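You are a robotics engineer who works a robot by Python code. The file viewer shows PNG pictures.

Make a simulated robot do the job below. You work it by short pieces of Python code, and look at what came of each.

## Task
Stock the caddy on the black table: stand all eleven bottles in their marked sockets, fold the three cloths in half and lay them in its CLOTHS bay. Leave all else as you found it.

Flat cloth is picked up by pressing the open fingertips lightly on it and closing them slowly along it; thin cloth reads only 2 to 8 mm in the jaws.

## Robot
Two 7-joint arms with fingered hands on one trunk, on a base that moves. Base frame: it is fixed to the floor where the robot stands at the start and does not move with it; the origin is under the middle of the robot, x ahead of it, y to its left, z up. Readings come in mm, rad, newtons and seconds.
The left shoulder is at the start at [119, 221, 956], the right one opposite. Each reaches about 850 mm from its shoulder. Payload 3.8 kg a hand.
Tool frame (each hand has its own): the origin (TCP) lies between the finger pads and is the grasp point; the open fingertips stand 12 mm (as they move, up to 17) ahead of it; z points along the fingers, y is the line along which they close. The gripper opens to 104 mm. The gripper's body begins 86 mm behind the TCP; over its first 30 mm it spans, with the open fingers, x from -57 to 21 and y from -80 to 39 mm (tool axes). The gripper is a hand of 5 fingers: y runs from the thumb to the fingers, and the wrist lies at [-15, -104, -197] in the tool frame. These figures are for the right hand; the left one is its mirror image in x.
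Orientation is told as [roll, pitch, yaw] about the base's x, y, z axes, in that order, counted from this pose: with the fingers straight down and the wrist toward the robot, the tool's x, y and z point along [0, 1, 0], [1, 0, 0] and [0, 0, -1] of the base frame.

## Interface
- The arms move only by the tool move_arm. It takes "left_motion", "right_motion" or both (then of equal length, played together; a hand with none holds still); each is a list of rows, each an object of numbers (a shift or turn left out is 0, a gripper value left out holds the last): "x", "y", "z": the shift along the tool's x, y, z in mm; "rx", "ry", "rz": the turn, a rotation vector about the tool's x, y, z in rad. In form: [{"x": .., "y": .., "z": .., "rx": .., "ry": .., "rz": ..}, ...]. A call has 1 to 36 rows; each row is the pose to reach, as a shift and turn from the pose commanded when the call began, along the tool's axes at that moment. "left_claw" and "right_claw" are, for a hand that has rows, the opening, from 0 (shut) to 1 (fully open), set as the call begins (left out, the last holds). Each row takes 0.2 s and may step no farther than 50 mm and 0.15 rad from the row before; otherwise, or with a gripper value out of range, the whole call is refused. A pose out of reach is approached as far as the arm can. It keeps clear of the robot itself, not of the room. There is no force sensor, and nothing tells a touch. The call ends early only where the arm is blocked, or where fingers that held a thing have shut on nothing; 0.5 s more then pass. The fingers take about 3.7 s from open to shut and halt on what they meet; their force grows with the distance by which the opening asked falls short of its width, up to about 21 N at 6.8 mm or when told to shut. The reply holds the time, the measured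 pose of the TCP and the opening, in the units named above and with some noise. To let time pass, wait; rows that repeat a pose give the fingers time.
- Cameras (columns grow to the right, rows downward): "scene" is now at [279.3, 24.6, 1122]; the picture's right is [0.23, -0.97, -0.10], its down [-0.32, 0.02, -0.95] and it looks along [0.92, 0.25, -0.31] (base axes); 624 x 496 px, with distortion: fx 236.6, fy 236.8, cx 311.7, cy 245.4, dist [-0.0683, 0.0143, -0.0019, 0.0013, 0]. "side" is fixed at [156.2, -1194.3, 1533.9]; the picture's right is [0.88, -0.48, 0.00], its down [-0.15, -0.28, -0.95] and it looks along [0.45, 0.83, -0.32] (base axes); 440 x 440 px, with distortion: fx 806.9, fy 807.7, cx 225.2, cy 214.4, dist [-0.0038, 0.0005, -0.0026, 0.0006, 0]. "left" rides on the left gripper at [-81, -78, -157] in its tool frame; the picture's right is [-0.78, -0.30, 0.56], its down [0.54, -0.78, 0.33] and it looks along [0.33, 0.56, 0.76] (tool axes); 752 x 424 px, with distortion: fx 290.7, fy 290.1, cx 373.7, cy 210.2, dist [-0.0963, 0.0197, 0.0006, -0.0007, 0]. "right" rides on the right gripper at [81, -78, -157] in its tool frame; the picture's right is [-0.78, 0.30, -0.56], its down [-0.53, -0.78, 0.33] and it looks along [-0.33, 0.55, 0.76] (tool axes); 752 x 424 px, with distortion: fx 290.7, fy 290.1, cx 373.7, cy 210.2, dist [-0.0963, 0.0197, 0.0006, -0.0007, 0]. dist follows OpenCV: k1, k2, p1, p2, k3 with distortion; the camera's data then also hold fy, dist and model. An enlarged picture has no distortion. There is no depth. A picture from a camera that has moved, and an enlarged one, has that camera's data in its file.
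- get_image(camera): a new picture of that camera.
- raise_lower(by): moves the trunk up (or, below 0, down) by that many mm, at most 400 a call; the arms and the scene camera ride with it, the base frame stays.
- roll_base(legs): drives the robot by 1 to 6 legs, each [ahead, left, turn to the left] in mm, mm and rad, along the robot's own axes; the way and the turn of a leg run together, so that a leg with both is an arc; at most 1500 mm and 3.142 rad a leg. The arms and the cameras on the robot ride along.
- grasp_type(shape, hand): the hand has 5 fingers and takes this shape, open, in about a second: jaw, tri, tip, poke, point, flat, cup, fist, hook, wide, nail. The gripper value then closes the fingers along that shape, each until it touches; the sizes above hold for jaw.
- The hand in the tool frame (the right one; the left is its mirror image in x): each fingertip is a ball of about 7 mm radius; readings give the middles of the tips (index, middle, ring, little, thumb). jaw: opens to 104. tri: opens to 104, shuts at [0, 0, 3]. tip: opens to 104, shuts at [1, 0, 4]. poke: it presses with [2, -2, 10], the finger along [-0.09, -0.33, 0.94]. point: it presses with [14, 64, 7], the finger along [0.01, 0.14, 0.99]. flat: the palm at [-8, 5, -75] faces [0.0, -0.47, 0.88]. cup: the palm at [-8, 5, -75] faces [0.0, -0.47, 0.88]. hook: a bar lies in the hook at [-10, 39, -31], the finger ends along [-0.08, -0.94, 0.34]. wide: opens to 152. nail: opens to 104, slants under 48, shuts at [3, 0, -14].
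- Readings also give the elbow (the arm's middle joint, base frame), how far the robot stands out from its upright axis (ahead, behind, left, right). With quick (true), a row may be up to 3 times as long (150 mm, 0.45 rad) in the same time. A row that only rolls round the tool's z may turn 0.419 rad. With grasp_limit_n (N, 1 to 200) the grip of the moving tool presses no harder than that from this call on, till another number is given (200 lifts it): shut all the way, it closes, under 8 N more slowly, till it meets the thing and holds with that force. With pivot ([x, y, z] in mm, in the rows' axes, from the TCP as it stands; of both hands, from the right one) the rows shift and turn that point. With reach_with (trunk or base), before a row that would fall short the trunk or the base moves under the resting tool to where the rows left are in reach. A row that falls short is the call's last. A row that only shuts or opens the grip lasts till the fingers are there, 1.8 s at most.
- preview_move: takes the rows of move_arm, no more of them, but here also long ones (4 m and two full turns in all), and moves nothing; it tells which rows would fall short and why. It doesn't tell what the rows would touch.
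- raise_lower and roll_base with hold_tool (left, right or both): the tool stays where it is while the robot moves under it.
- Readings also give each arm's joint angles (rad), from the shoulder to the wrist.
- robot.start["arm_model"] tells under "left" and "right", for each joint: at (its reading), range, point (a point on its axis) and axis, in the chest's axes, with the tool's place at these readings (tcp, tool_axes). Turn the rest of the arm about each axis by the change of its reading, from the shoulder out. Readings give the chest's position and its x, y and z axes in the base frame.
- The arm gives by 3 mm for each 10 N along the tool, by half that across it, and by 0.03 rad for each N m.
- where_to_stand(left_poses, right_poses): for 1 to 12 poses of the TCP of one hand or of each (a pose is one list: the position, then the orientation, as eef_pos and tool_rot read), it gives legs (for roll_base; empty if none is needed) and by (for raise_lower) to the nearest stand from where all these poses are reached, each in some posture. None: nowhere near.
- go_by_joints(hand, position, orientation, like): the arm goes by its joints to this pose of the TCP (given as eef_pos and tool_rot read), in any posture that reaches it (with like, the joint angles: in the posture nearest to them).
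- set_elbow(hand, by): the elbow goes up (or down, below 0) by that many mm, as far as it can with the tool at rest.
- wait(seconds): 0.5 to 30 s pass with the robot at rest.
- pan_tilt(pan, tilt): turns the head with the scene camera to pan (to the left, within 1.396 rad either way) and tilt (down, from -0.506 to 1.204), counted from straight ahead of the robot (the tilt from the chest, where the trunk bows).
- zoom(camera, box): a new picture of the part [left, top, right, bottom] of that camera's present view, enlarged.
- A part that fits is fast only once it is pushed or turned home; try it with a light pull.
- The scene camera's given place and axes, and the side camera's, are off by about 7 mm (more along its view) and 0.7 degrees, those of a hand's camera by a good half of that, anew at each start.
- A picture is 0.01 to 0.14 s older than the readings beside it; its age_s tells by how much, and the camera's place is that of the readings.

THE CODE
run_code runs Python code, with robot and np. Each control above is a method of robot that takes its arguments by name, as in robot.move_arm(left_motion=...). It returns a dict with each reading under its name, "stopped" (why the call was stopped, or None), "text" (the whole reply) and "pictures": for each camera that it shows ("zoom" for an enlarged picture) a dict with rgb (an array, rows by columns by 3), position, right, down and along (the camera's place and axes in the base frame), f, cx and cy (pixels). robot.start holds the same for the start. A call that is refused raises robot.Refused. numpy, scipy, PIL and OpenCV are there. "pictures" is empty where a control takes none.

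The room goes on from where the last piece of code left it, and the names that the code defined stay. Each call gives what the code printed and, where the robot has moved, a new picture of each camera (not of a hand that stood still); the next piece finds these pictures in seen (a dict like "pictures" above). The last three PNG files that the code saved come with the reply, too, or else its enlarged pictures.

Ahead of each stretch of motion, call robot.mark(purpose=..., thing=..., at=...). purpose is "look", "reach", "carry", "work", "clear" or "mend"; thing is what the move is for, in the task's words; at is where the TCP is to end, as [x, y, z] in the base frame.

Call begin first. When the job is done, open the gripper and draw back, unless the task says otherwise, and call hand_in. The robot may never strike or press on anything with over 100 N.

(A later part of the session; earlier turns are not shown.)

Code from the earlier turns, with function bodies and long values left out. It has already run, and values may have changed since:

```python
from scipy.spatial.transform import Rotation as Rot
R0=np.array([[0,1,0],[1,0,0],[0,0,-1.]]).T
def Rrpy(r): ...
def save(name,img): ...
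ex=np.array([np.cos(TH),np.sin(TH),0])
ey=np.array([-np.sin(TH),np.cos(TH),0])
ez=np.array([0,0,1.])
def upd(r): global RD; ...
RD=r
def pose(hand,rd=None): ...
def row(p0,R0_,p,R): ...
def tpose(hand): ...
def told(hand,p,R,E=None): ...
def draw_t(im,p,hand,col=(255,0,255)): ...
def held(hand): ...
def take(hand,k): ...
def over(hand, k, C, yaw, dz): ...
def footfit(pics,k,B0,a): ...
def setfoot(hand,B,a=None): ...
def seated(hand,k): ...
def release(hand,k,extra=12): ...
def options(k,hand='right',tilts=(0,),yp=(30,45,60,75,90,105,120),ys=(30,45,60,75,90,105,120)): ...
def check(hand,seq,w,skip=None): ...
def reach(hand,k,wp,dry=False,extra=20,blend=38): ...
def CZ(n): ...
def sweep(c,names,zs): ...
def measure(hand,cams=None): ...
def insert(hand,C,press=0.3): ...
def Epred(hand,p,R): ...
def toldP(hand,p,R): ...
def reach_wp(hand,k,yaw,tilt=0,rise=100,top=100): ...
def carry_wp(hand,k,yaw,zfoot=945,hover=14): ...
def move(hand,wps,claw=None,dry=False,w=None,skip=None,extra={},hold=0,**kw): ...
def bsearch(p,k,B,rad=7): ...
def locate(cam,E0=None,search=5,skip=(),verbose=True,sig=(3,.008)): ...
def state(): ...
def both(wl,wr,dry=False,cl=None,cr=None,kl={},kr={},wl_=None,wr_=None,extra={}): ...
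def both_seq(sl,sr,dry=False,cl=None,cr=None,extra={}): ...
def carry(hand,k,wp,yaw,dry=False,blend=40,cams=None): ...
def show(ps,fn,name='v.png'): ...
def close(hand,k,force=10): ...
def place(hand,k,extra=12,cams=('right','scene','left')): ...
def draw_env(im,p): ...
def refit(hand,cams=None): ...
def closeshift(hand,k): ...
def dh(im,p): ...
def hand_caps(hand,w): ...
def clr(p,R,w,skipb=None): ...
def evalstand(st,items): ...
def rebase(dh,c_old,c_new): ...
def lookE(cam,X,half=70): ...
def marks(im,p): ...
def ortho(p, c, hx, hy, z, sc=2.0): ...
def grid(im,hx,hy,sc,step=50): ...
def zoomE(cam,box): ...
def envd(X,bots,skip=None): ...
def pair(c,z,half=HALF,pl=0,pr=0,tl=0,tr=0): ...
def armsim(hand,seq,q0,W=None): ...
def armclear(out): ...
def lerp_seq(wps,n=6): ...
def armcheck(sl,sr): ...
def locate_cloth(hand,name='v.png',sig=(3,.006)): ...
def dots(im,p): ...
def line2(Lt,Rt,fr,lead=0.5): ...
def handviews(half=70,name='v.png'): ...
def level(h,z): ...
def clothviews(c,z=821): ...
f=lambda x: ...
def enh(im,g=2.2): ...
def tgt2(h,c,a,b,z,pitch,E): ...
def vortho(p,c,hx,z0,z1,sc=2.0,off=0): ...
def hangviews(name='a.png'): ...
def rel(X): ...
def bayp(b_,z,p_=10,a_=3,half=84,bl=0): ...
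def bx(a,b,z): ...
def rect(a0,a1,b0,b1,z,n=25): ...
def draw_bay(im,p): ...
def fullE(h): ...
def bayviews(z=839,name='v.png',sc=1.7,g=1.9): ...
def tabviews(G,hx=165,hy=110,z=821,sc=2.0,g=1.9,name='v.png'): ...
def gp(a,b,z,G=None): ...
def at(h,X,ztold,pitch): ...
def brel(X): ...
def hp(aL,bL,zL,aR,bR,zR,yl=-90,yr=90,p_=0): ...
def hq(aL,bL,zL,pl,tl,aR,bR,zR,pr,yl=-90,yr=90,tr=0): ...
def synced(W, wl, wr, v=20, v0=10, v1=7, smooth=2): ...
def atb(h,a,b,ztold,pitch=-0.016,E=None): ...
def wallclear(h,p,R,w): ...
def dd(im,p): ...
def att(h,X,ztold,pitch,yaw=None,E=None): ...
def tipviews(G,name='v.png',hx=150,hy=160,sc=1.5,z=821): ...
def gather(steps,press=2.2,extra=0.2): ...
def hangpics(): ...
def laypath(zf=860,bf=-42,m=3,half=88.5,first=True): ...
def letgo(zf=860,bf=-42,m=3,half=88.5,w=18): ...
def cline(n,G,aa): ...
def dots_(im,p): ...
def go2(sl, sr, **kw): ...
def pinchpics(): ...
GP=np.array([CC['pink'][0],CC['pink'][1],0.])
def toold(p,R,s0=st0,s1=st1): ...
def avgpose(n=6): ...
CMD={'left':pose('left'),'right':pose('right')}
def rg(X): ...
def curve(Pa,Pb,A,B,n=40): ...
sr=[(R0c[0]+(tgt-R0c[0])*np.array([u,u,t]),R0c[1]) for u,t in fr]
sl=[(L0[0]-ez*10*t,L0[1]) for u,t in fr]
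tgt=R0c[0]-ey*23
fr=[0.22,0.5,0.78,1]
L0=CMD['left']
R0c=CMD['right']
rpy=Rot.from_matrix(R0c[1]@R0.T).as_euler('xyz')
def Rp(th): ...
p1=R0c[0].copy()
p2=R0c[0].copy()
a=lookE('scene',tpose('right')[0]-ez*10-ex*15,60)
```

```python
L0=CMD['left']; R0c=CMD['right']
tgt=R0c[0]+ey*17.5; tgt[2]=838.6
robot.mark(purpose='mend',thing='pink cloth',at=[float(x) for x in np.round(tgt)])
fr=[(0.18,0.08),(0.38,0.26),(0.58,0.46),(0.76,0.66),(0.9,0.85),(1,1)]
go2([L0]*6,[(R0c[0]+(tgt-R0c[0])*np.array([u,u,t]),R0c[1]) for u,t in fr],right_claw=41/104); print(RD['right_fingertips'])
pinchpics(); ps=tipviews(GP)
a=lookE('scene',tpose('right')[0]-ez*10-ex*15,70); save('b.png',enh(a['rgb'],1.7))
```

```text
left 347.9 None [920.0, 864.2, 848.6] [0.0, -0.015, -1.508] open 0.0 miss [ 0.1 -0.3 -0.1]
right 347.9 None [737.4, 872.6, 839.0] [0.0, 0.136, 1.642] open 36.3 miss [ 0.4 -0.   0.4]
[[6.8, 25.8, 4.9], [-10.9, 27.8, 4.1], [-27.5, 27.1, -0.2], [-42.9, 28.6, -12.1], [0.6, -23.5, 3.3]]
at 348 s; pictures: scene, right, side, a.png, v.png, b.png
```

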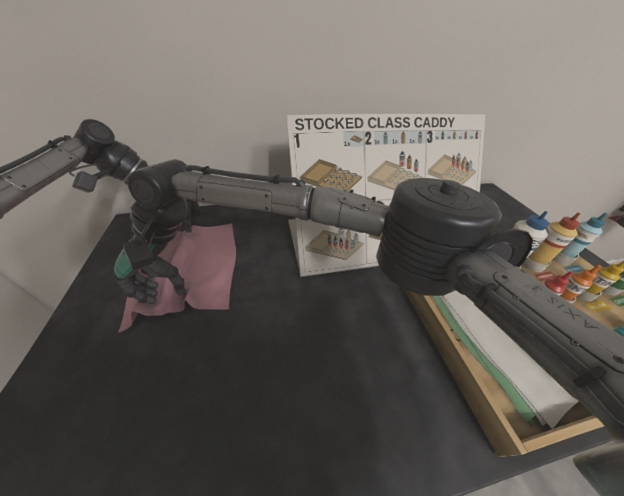

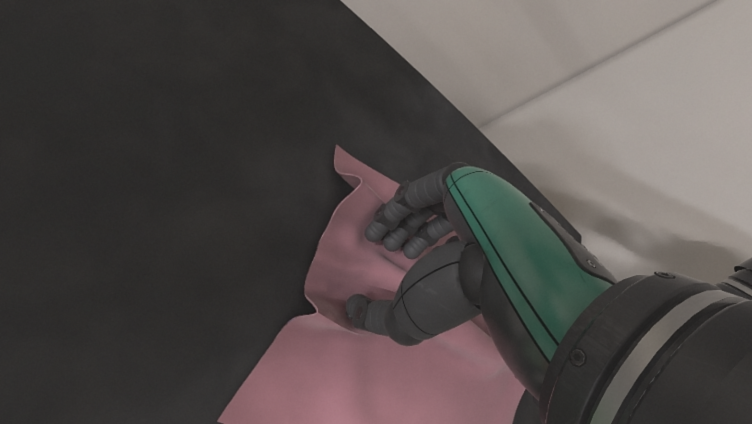

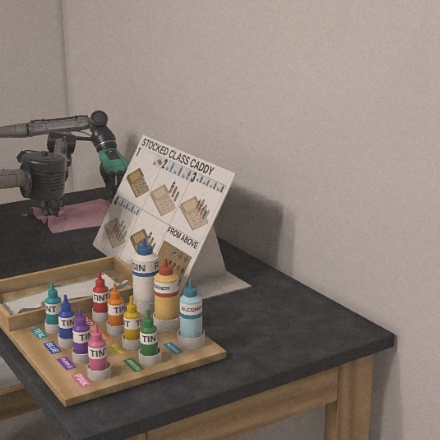

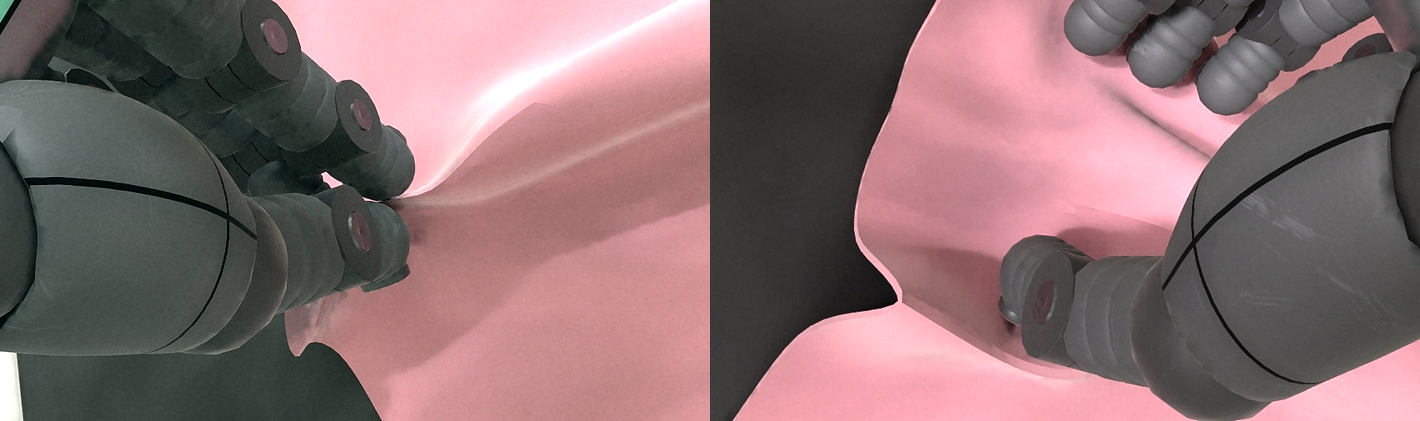

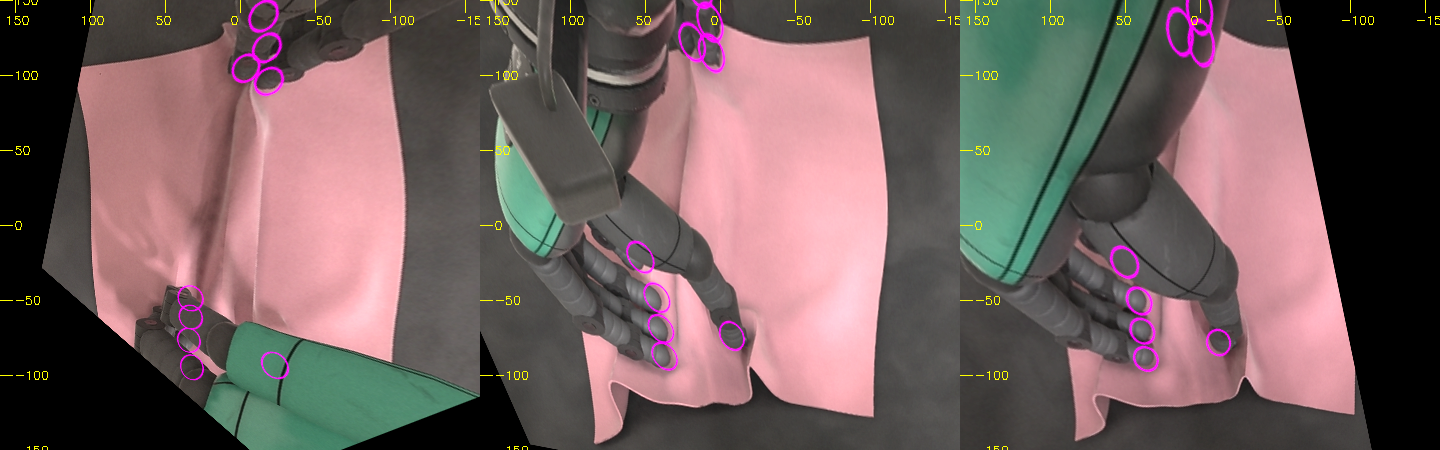

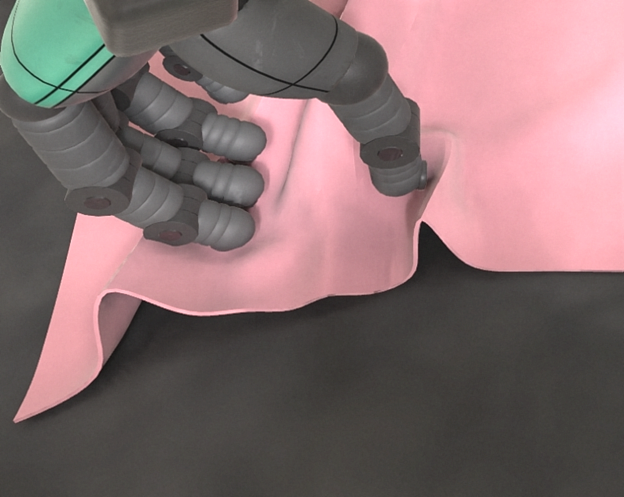

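```python
L0=CMD['left']; R0c=CMD['right']
tgt=R0c[0]+ey*10; tgt[2]=839.9
robot.mark(purpose='mend',thing='pink cloth',at=[float(x) for x in np.round(tgt)])
fr=[(0.3,0.1),(0.6,0.35),(0.85,0.65),(1,0.9),(1,1)]
go2([L0]*5,[(R0c[0]+(tgt-R0c[0])*np.array([u,u,t]),R0c[1]) for u,t in fr],right_claw=62/104); print(RD['right_fingertips'])
pinchpics(); ps=tipviews(GP)
a=lookE('scene',tpose('right')[0]-ez*10-ex*15,70); save('b.png',enh(a['rgb'],1.7))
```

```text
left 349.6 None [919.8, 864.4, 848.5] [0.0, -0.016, -1.506] open 0.0 miss [-0.1 -0.1 -0.2]
right 349.6 None [736.7, 882.2, 841.1] [0.0, 0.133, 1.642] open 64.5 miss [ 0.3 -0.4  1.2]
[[5.8, 41.3, 3.7], [-10.0, 38.6, 4.5], [-26.6, 38.5, 0.4], [-41.8, 39.7, -12.2], [-0.5, -39.3, 2.8]]
at 350 s; pictures: scene, right, side, a.png, v.png, b.png
```

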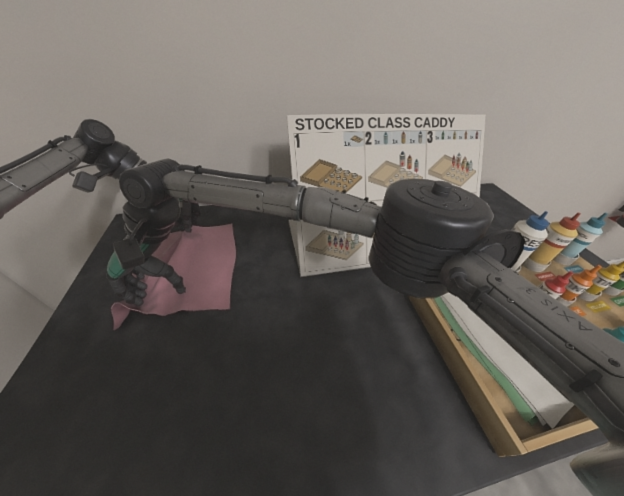

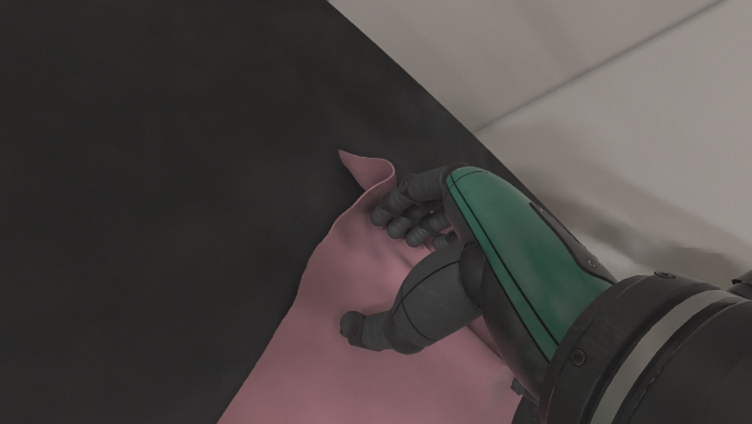

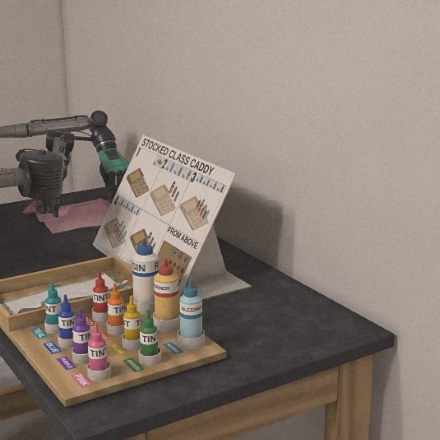

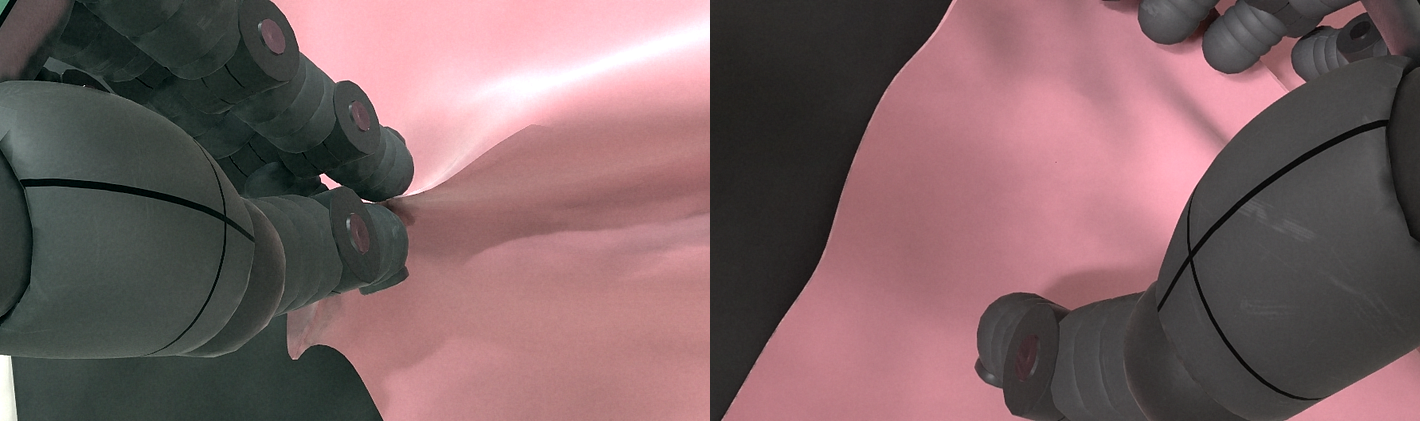

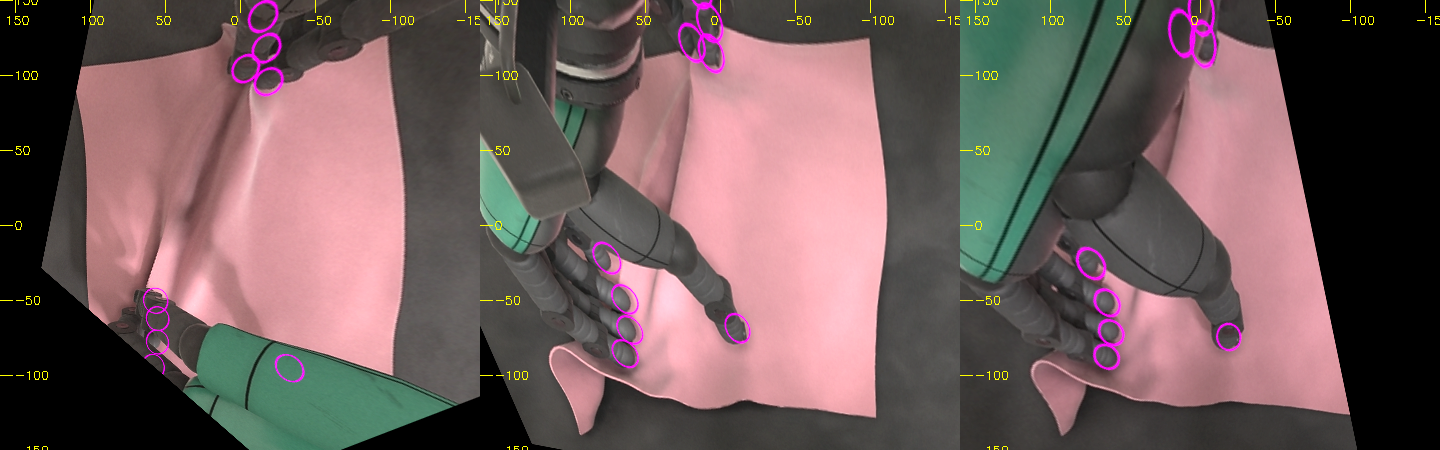

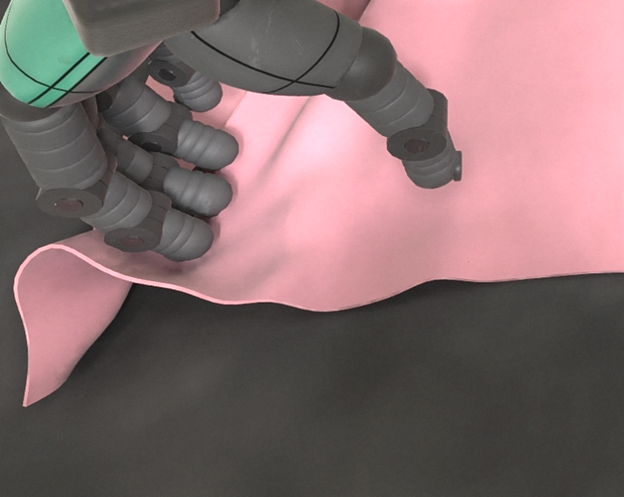

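```python
R0c=CMD['right']
def go1(h,sq,**kw):
    upd(robot.move_arm(**{h+'_motion':[row(*CMD[h],p,R) for p,R in sq]},**kw))
    CMD[h]=pose(h) if RD['stopped'] else sq[-1]; print(h,RD['time_s'],RD['stopped'],RD[h+'_eef_pos'],RD[h+'_tool_rot'],'open',RD[h+'_opening'],'miss',f(pose(h)[0]-sq[-1][0])); print(RD[h+'_fingertips'])
    if RD['stopped']:
        o='left' if h=='right' else 'right'; CMD[o]=pose(o)
tgt=R0c[0]-ey*0.5; tgt[2]=834.2
robot.mark(purpose='mend',thing='pink cloth',at=[float(x) for x in np.round(tgt)])
go1('right',[(R0c[0]+(tgt-R0c[0])*t,Rp(0.15-0.158*t)) for t in (0.45,0.82,1)])
ps=tipviews(GP)
a=lookE('scene',tpose('right')[0]-ez*10-ex*15,70); save('b.png',enh(a['rgb'],1.7)); pinchpics()
```

```text
right 351.0 None [736.3, 882.0, 835.5] [-0.002, -0.021, 1.643] open 60.5 miss [-0.2 -0.1  1.3]
[[5.9, 37.1, 3.8], [-10.9, 37.6, 3.8], [-27.7, 38.1, 0.3], [-41.8, 39.7, -12.2], [-0.5, -39.3, 2.8]]
at 351 s; pictures: scene, right, side, v.png, b.png, a.png
```

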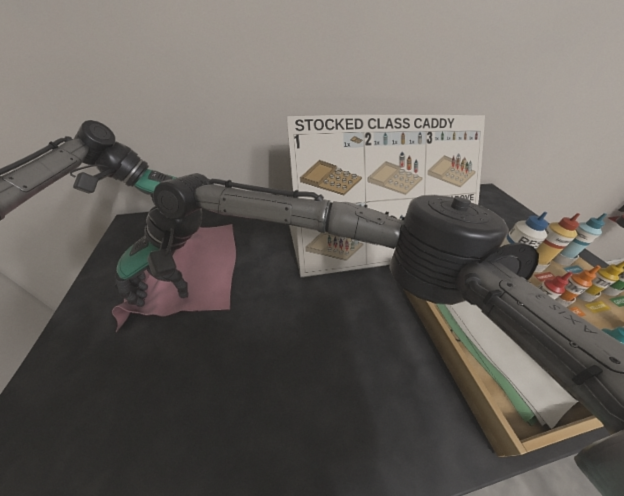

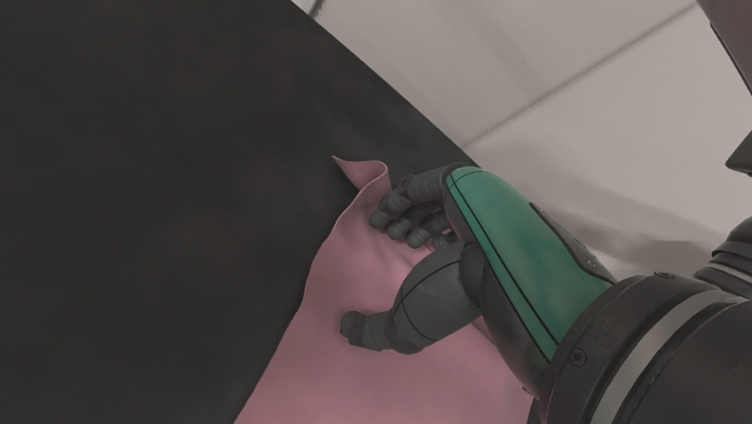

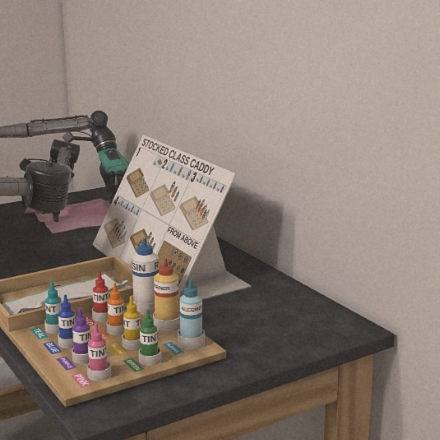

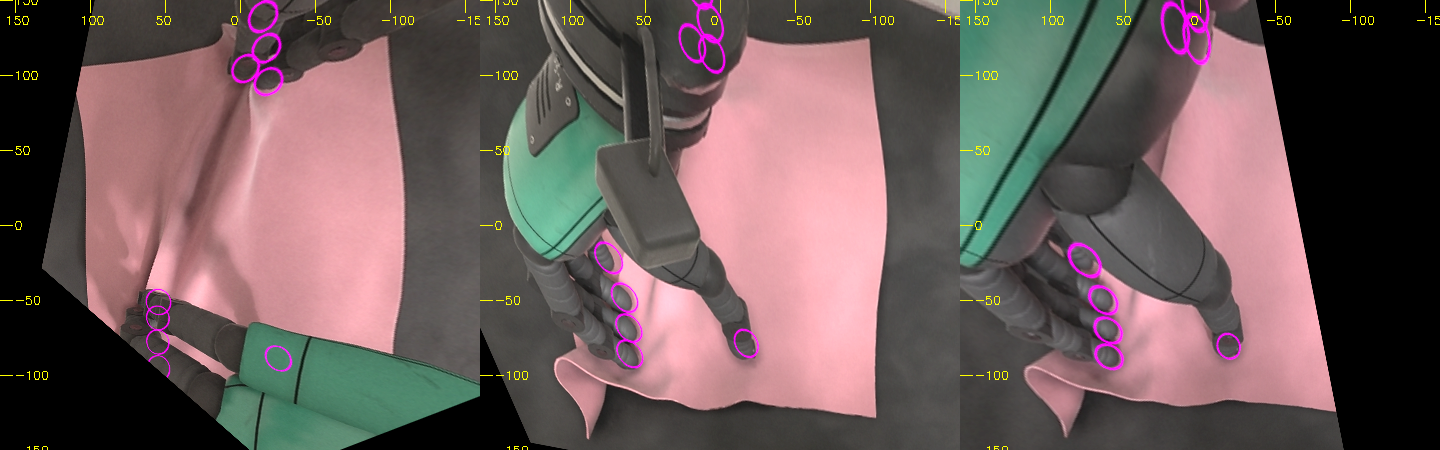

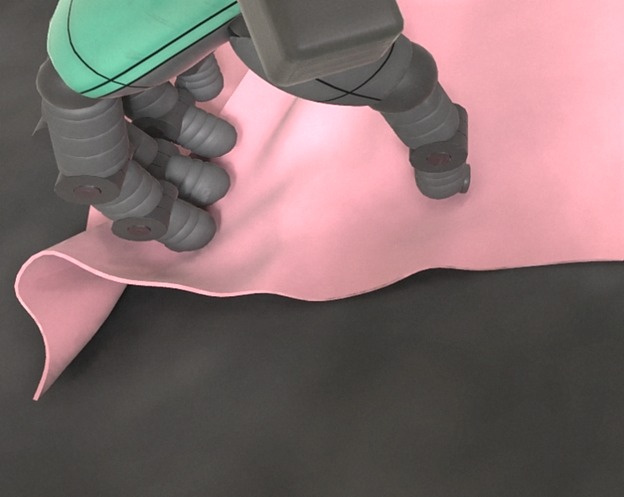

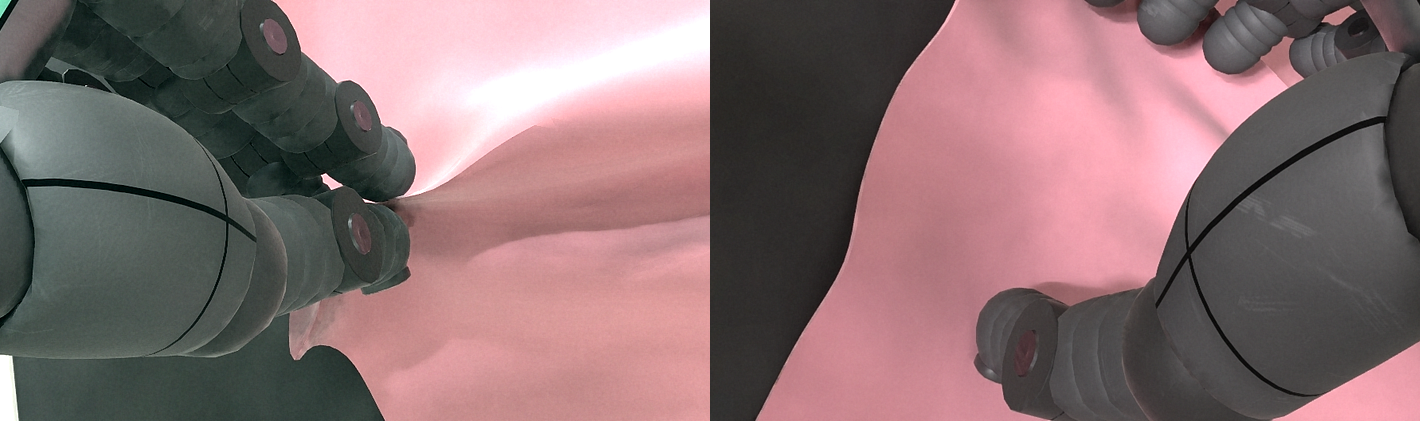

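```python
R0c=CMD['right']
tgt=R0c[0]-ey*17; tgt[2]=834.4
robot.mark(purpose='work',thing='pink cloth',at=[float(x) for x in np.round(tgt)])
go1('right',[(R0c[0]+(tgt-R0c[0])*t,Rp(-0.008+0.005*t)) for t in (0.1,0.24,0.38,0.52,0.66,0.8,0.92,1)],right_claw=18/104)
ps=tipviews(GP)
a=lookE('scene',tpose('right')[0]-ez*10-ex*15,70); save('b.png',enh(a['rgb'],1.7)); pinchpics()
```

```text
right 353.1 None [738.5, 865.5, 835.3] [-0.002, -0.021, 1.641] open 9.3 miss [1.  0.4 0.9]
[[6.1, 8.4, 2.7], [-10.9, 10.5, 2.9], [-28.4, 5.8, 1.1], [-43.7, 6.2, -11.7], [-0.1, -11.9, 2.6]]
at 353 s; pictures: scene, right, side, v.png, b.png, a.png
```

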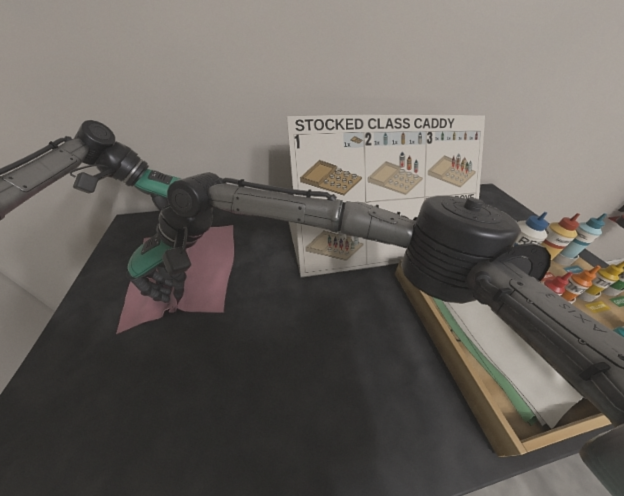

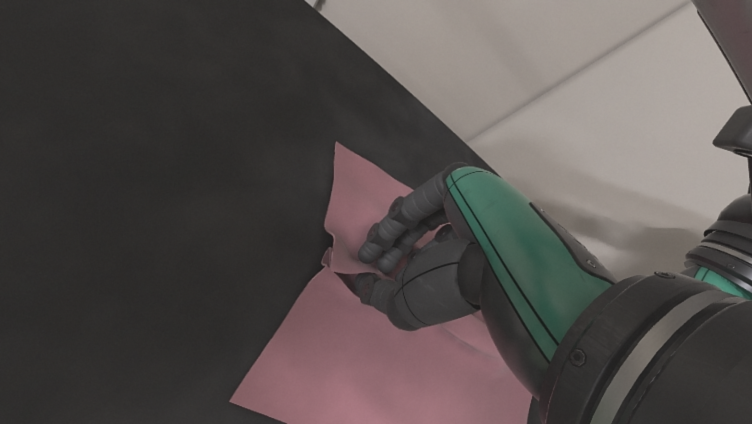

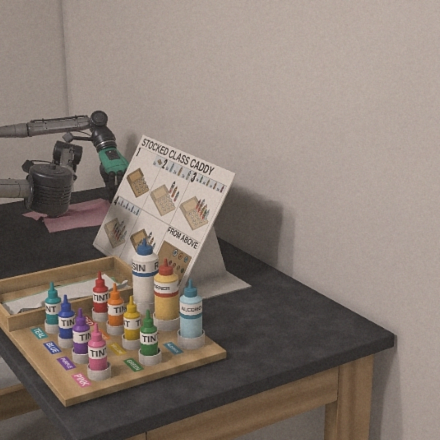

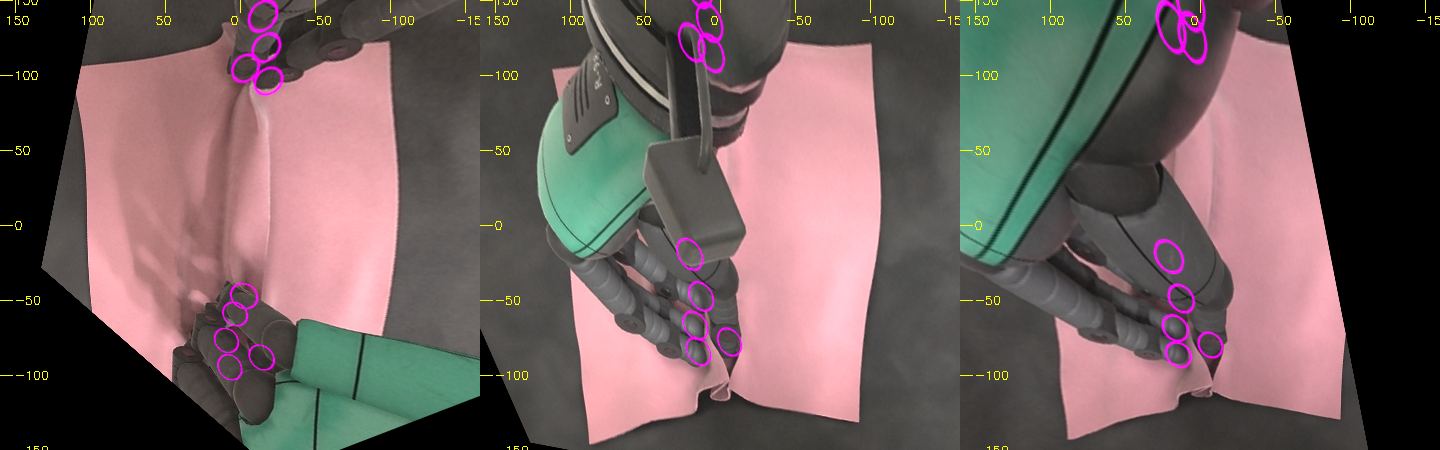

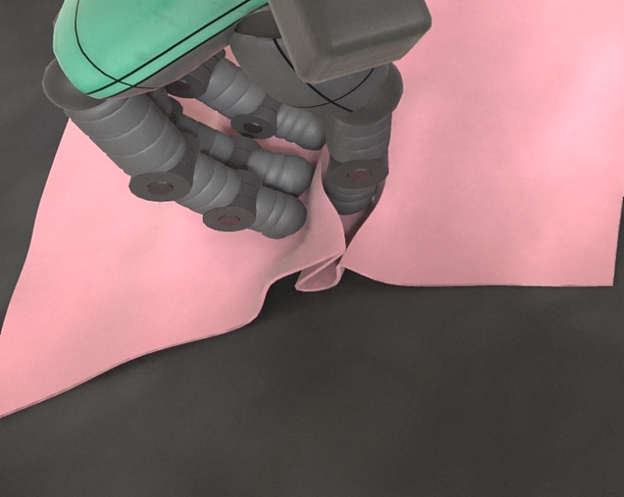

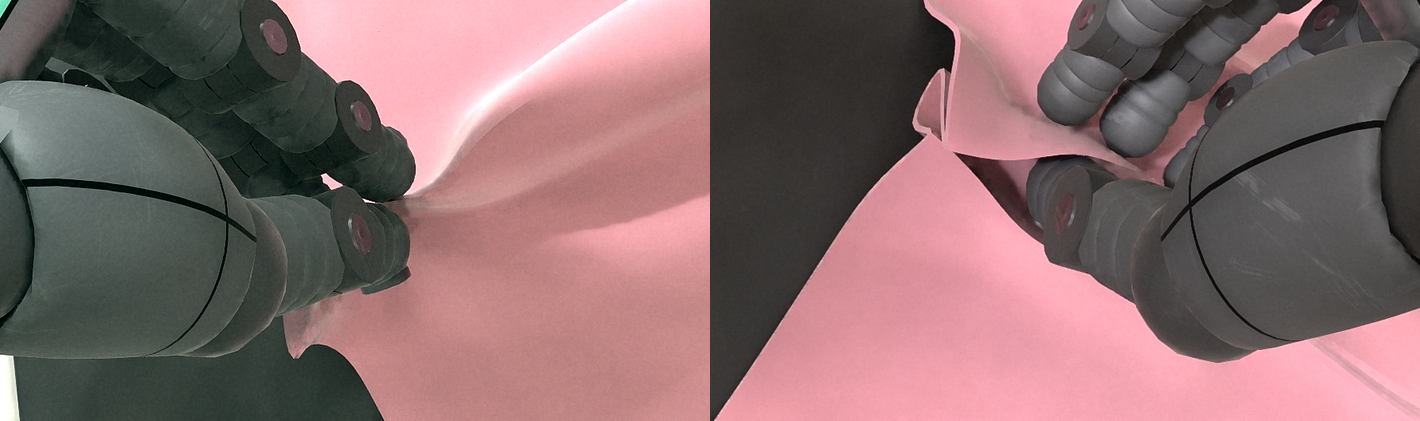

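```python
R0c=CMD['right']
tgt=R0c[0]+ey*2; tgt[2]=834.6
robot.mark(purpose='work',thing='pink cloth',at=[float(x) for x in np.round(tgt)])
go1('right',[((R0c[0]+tgt)/2,R0c[1]),(tgt,R0c[1])],right_claw=0.0)
ps=tipviews(GP)
a=lookE('scene',tpose('right')[0]-ez*10-ex*15,70); save('b.png',enh(a['rgb'],1.7)); pinchpics()
```

```text
right 354.1 None [738.1, 867.0, 835.4] [0.0, -0.019, 1.641] open 4.3 miss [ 0.7 -0.1  0.8]
[[6.3, 6.5, 2.8], [-11.2, 6.5, 2.9], [-28.0, 2.4, 0.2], [-43.5, 4.6, -12.3], [-0.1, -8.1, 1.0]]
at 354 s; pictures: scene, right, side, v.png, b.png, a.png
```

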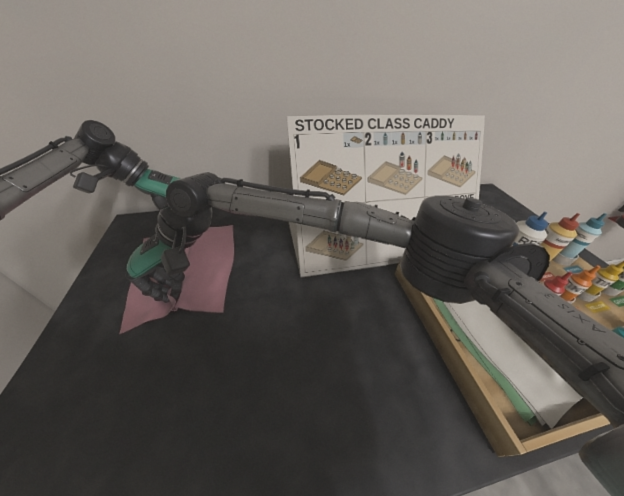

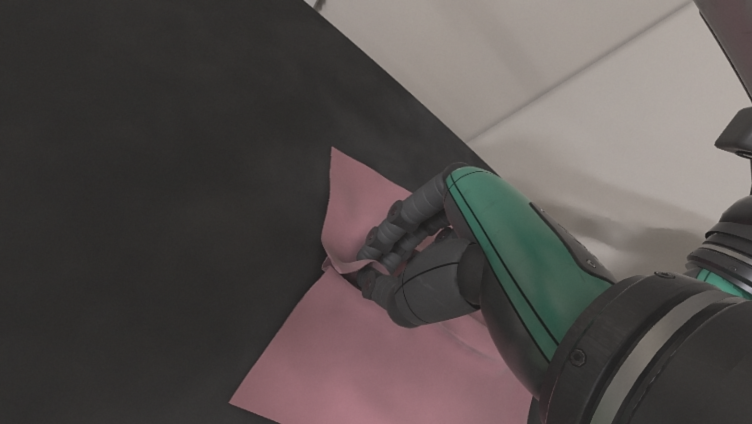

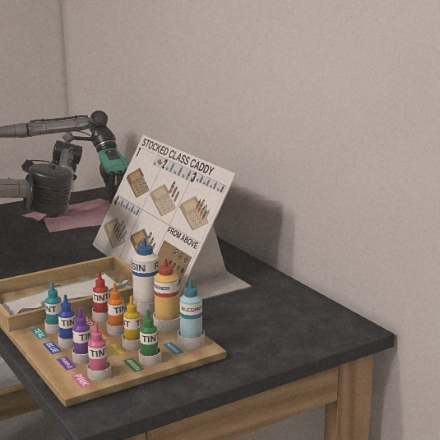

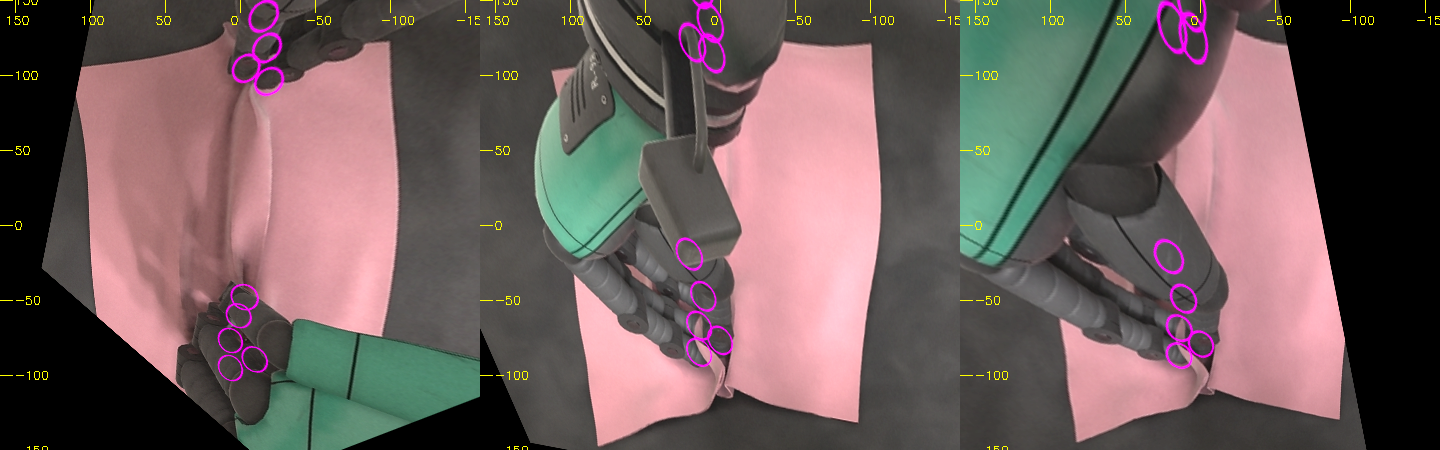

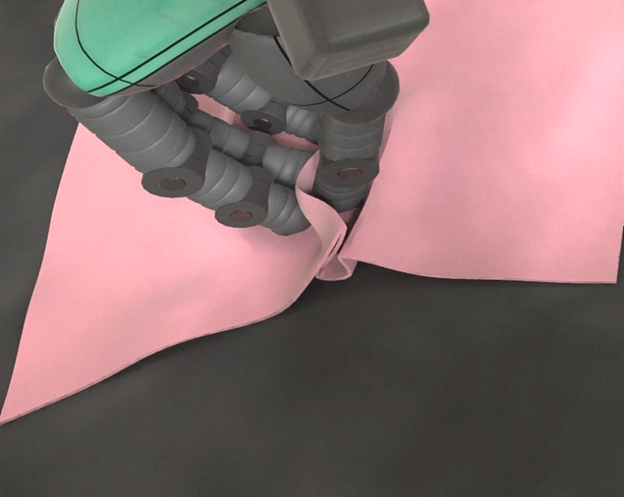

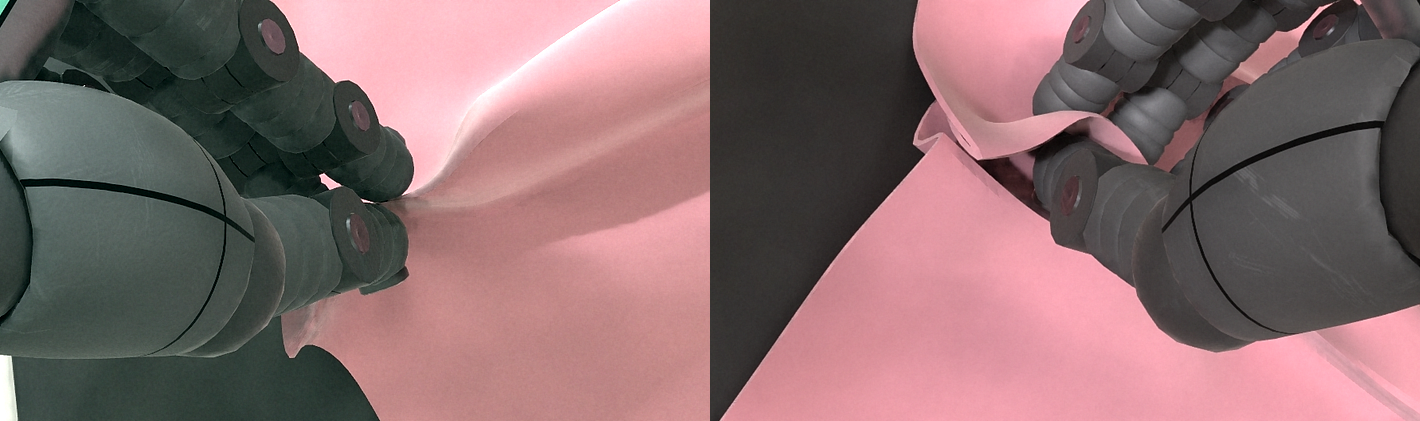

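```python
R0c=CMD['right']
tgt=R0c[0]+ey*19; tgt[2]=835.0
robot.mark(purpose='mend',thing='pink cloth',at=[float(x) for x in np.round(tgt)])
go1('right',[(R0c[0]+(tgt-R0c[0])*t,Rp(-0.003+0.153*min(1,t*1.3))) for t in (0.22,0.5,0.8,1)])
ps=tipviews(GP)
a=lookE('scene',tpose('right')[0]-ez*10-ex*15,70); save('b.png',enh(a['rgb'],1.7)); pinchpics()
```

```text
right 355.5 None [736.1, 885.5, 835.5] [0.003, 0.135, 1.642] open 0.3 miss [-0.1 -0.6  0.5]
[[4.8, 4.7, 3.8], [-11.7, 4.4, 4.1], [-28.5, 0.0, -0.3], [-42.2, 2.3, -12.4], [0.7, -9.4, 1.2]]
at 356 s; pictures: scene, right, side, v.png, b.png, a.png
```

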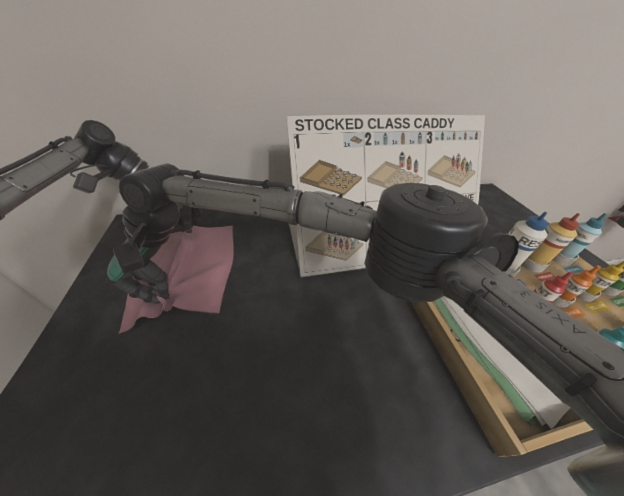

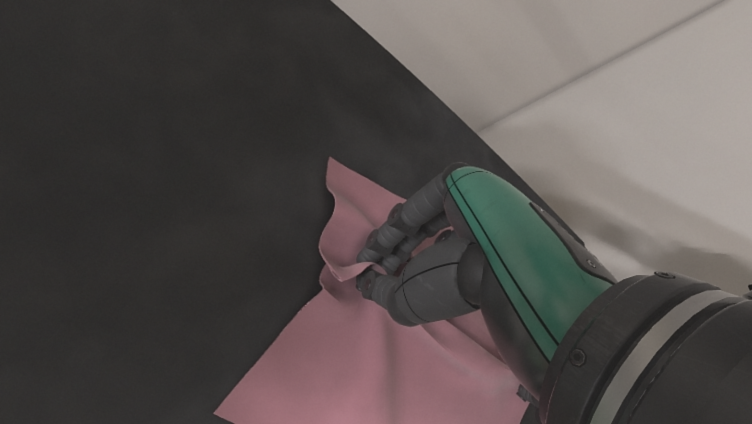

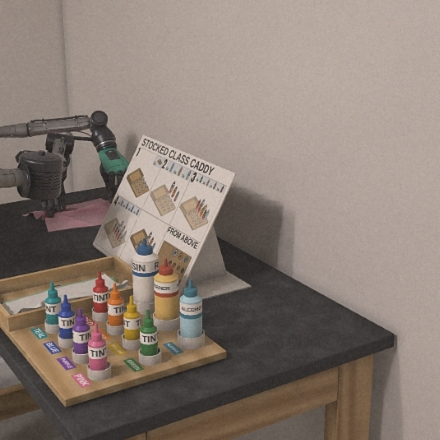

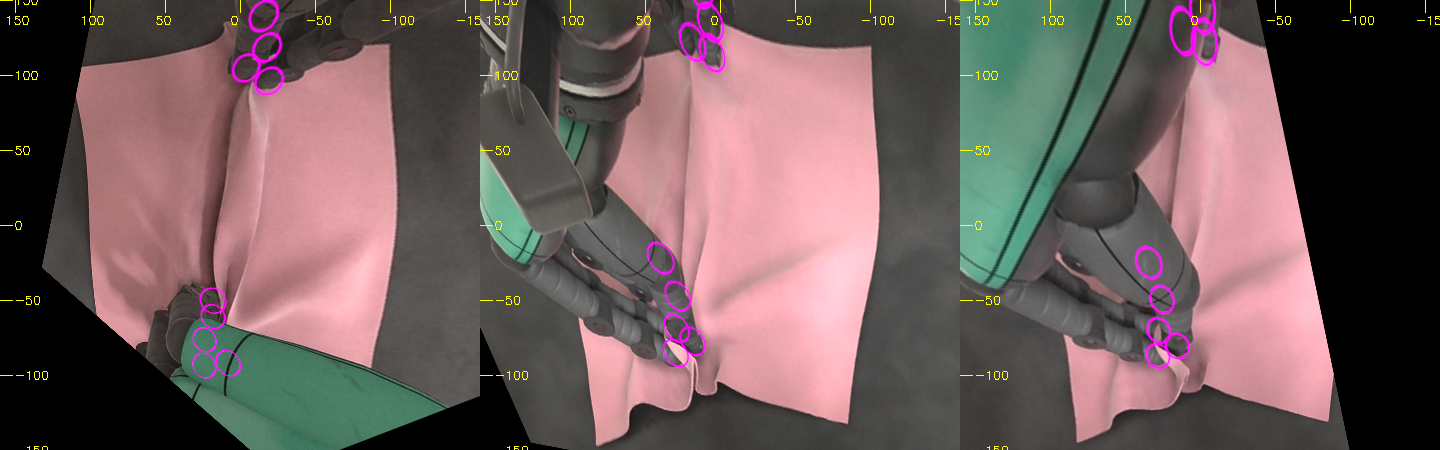

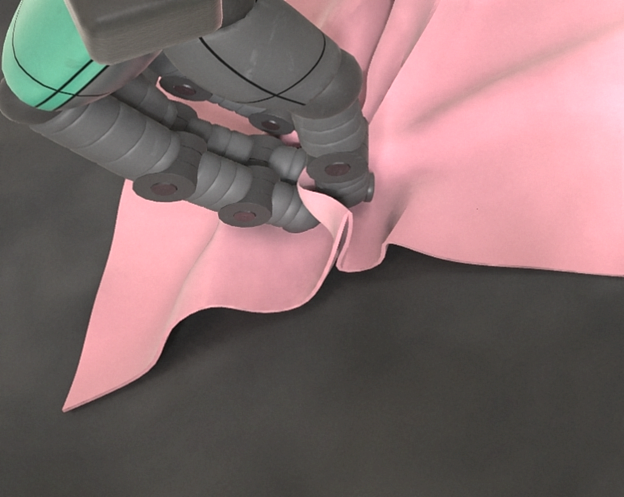

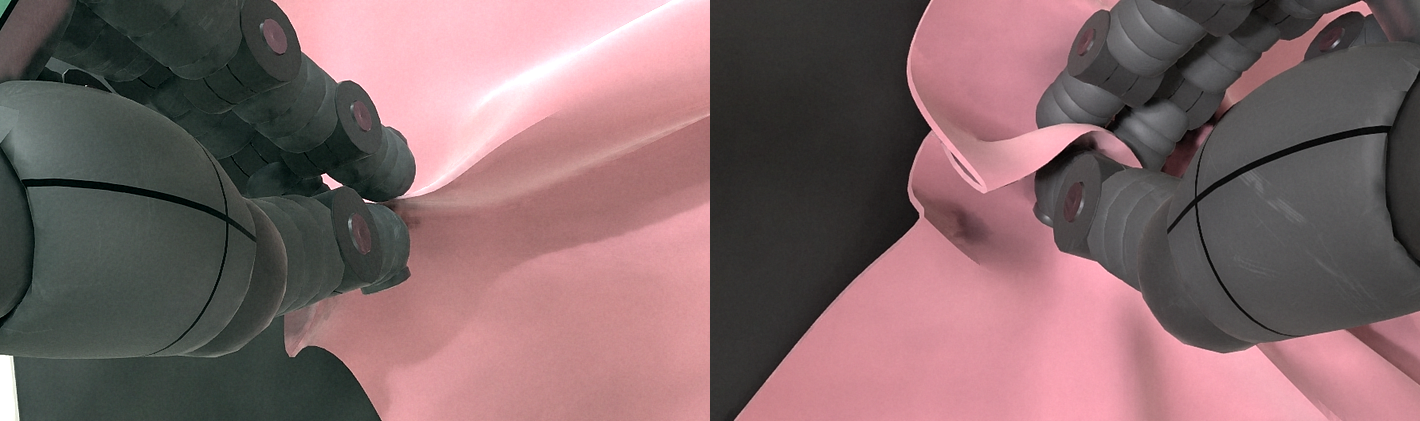

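```python
R0c=CMD['right']
tgt=R0c[0]-ey*15; tgt[2]=836.9
robot.mark(purpose='mend',thing='pink cloth',at=[float(x) for x in np.round(tgt)])
go1('right',[(R0c[0]+(tgt-R0c[0])*np.array([u,u,t]),R0c[1]) for u,t in [(0.15,0.08),(0.42,0.32),(0.7,0.6),(0.9,0.85),(1,1)]],right_claw=28/104)
ps=tipviews(GP)
a=lookE('scene',tpose('right')[0]-ez*10-ex*15,70); save('b.png',enh(a['rgb'],1.7)); pinchpics()
```

```text
right 357.0 None [737.6, 871.4, 838.6] [0.003, 0.136, 1.642] open 31.3 miss [0.5 0.3 1.7]
[[5.4, 26.7, 4.3], [-11.3, 22.8, 4.7], [-26.5, 23.0, 0.9], [-42.6, 23.1, -11.7], [-0.3, -22.1, 3.0]]
at 357 s; pictures: scene, right, side, v.png, b.png, a.png
```

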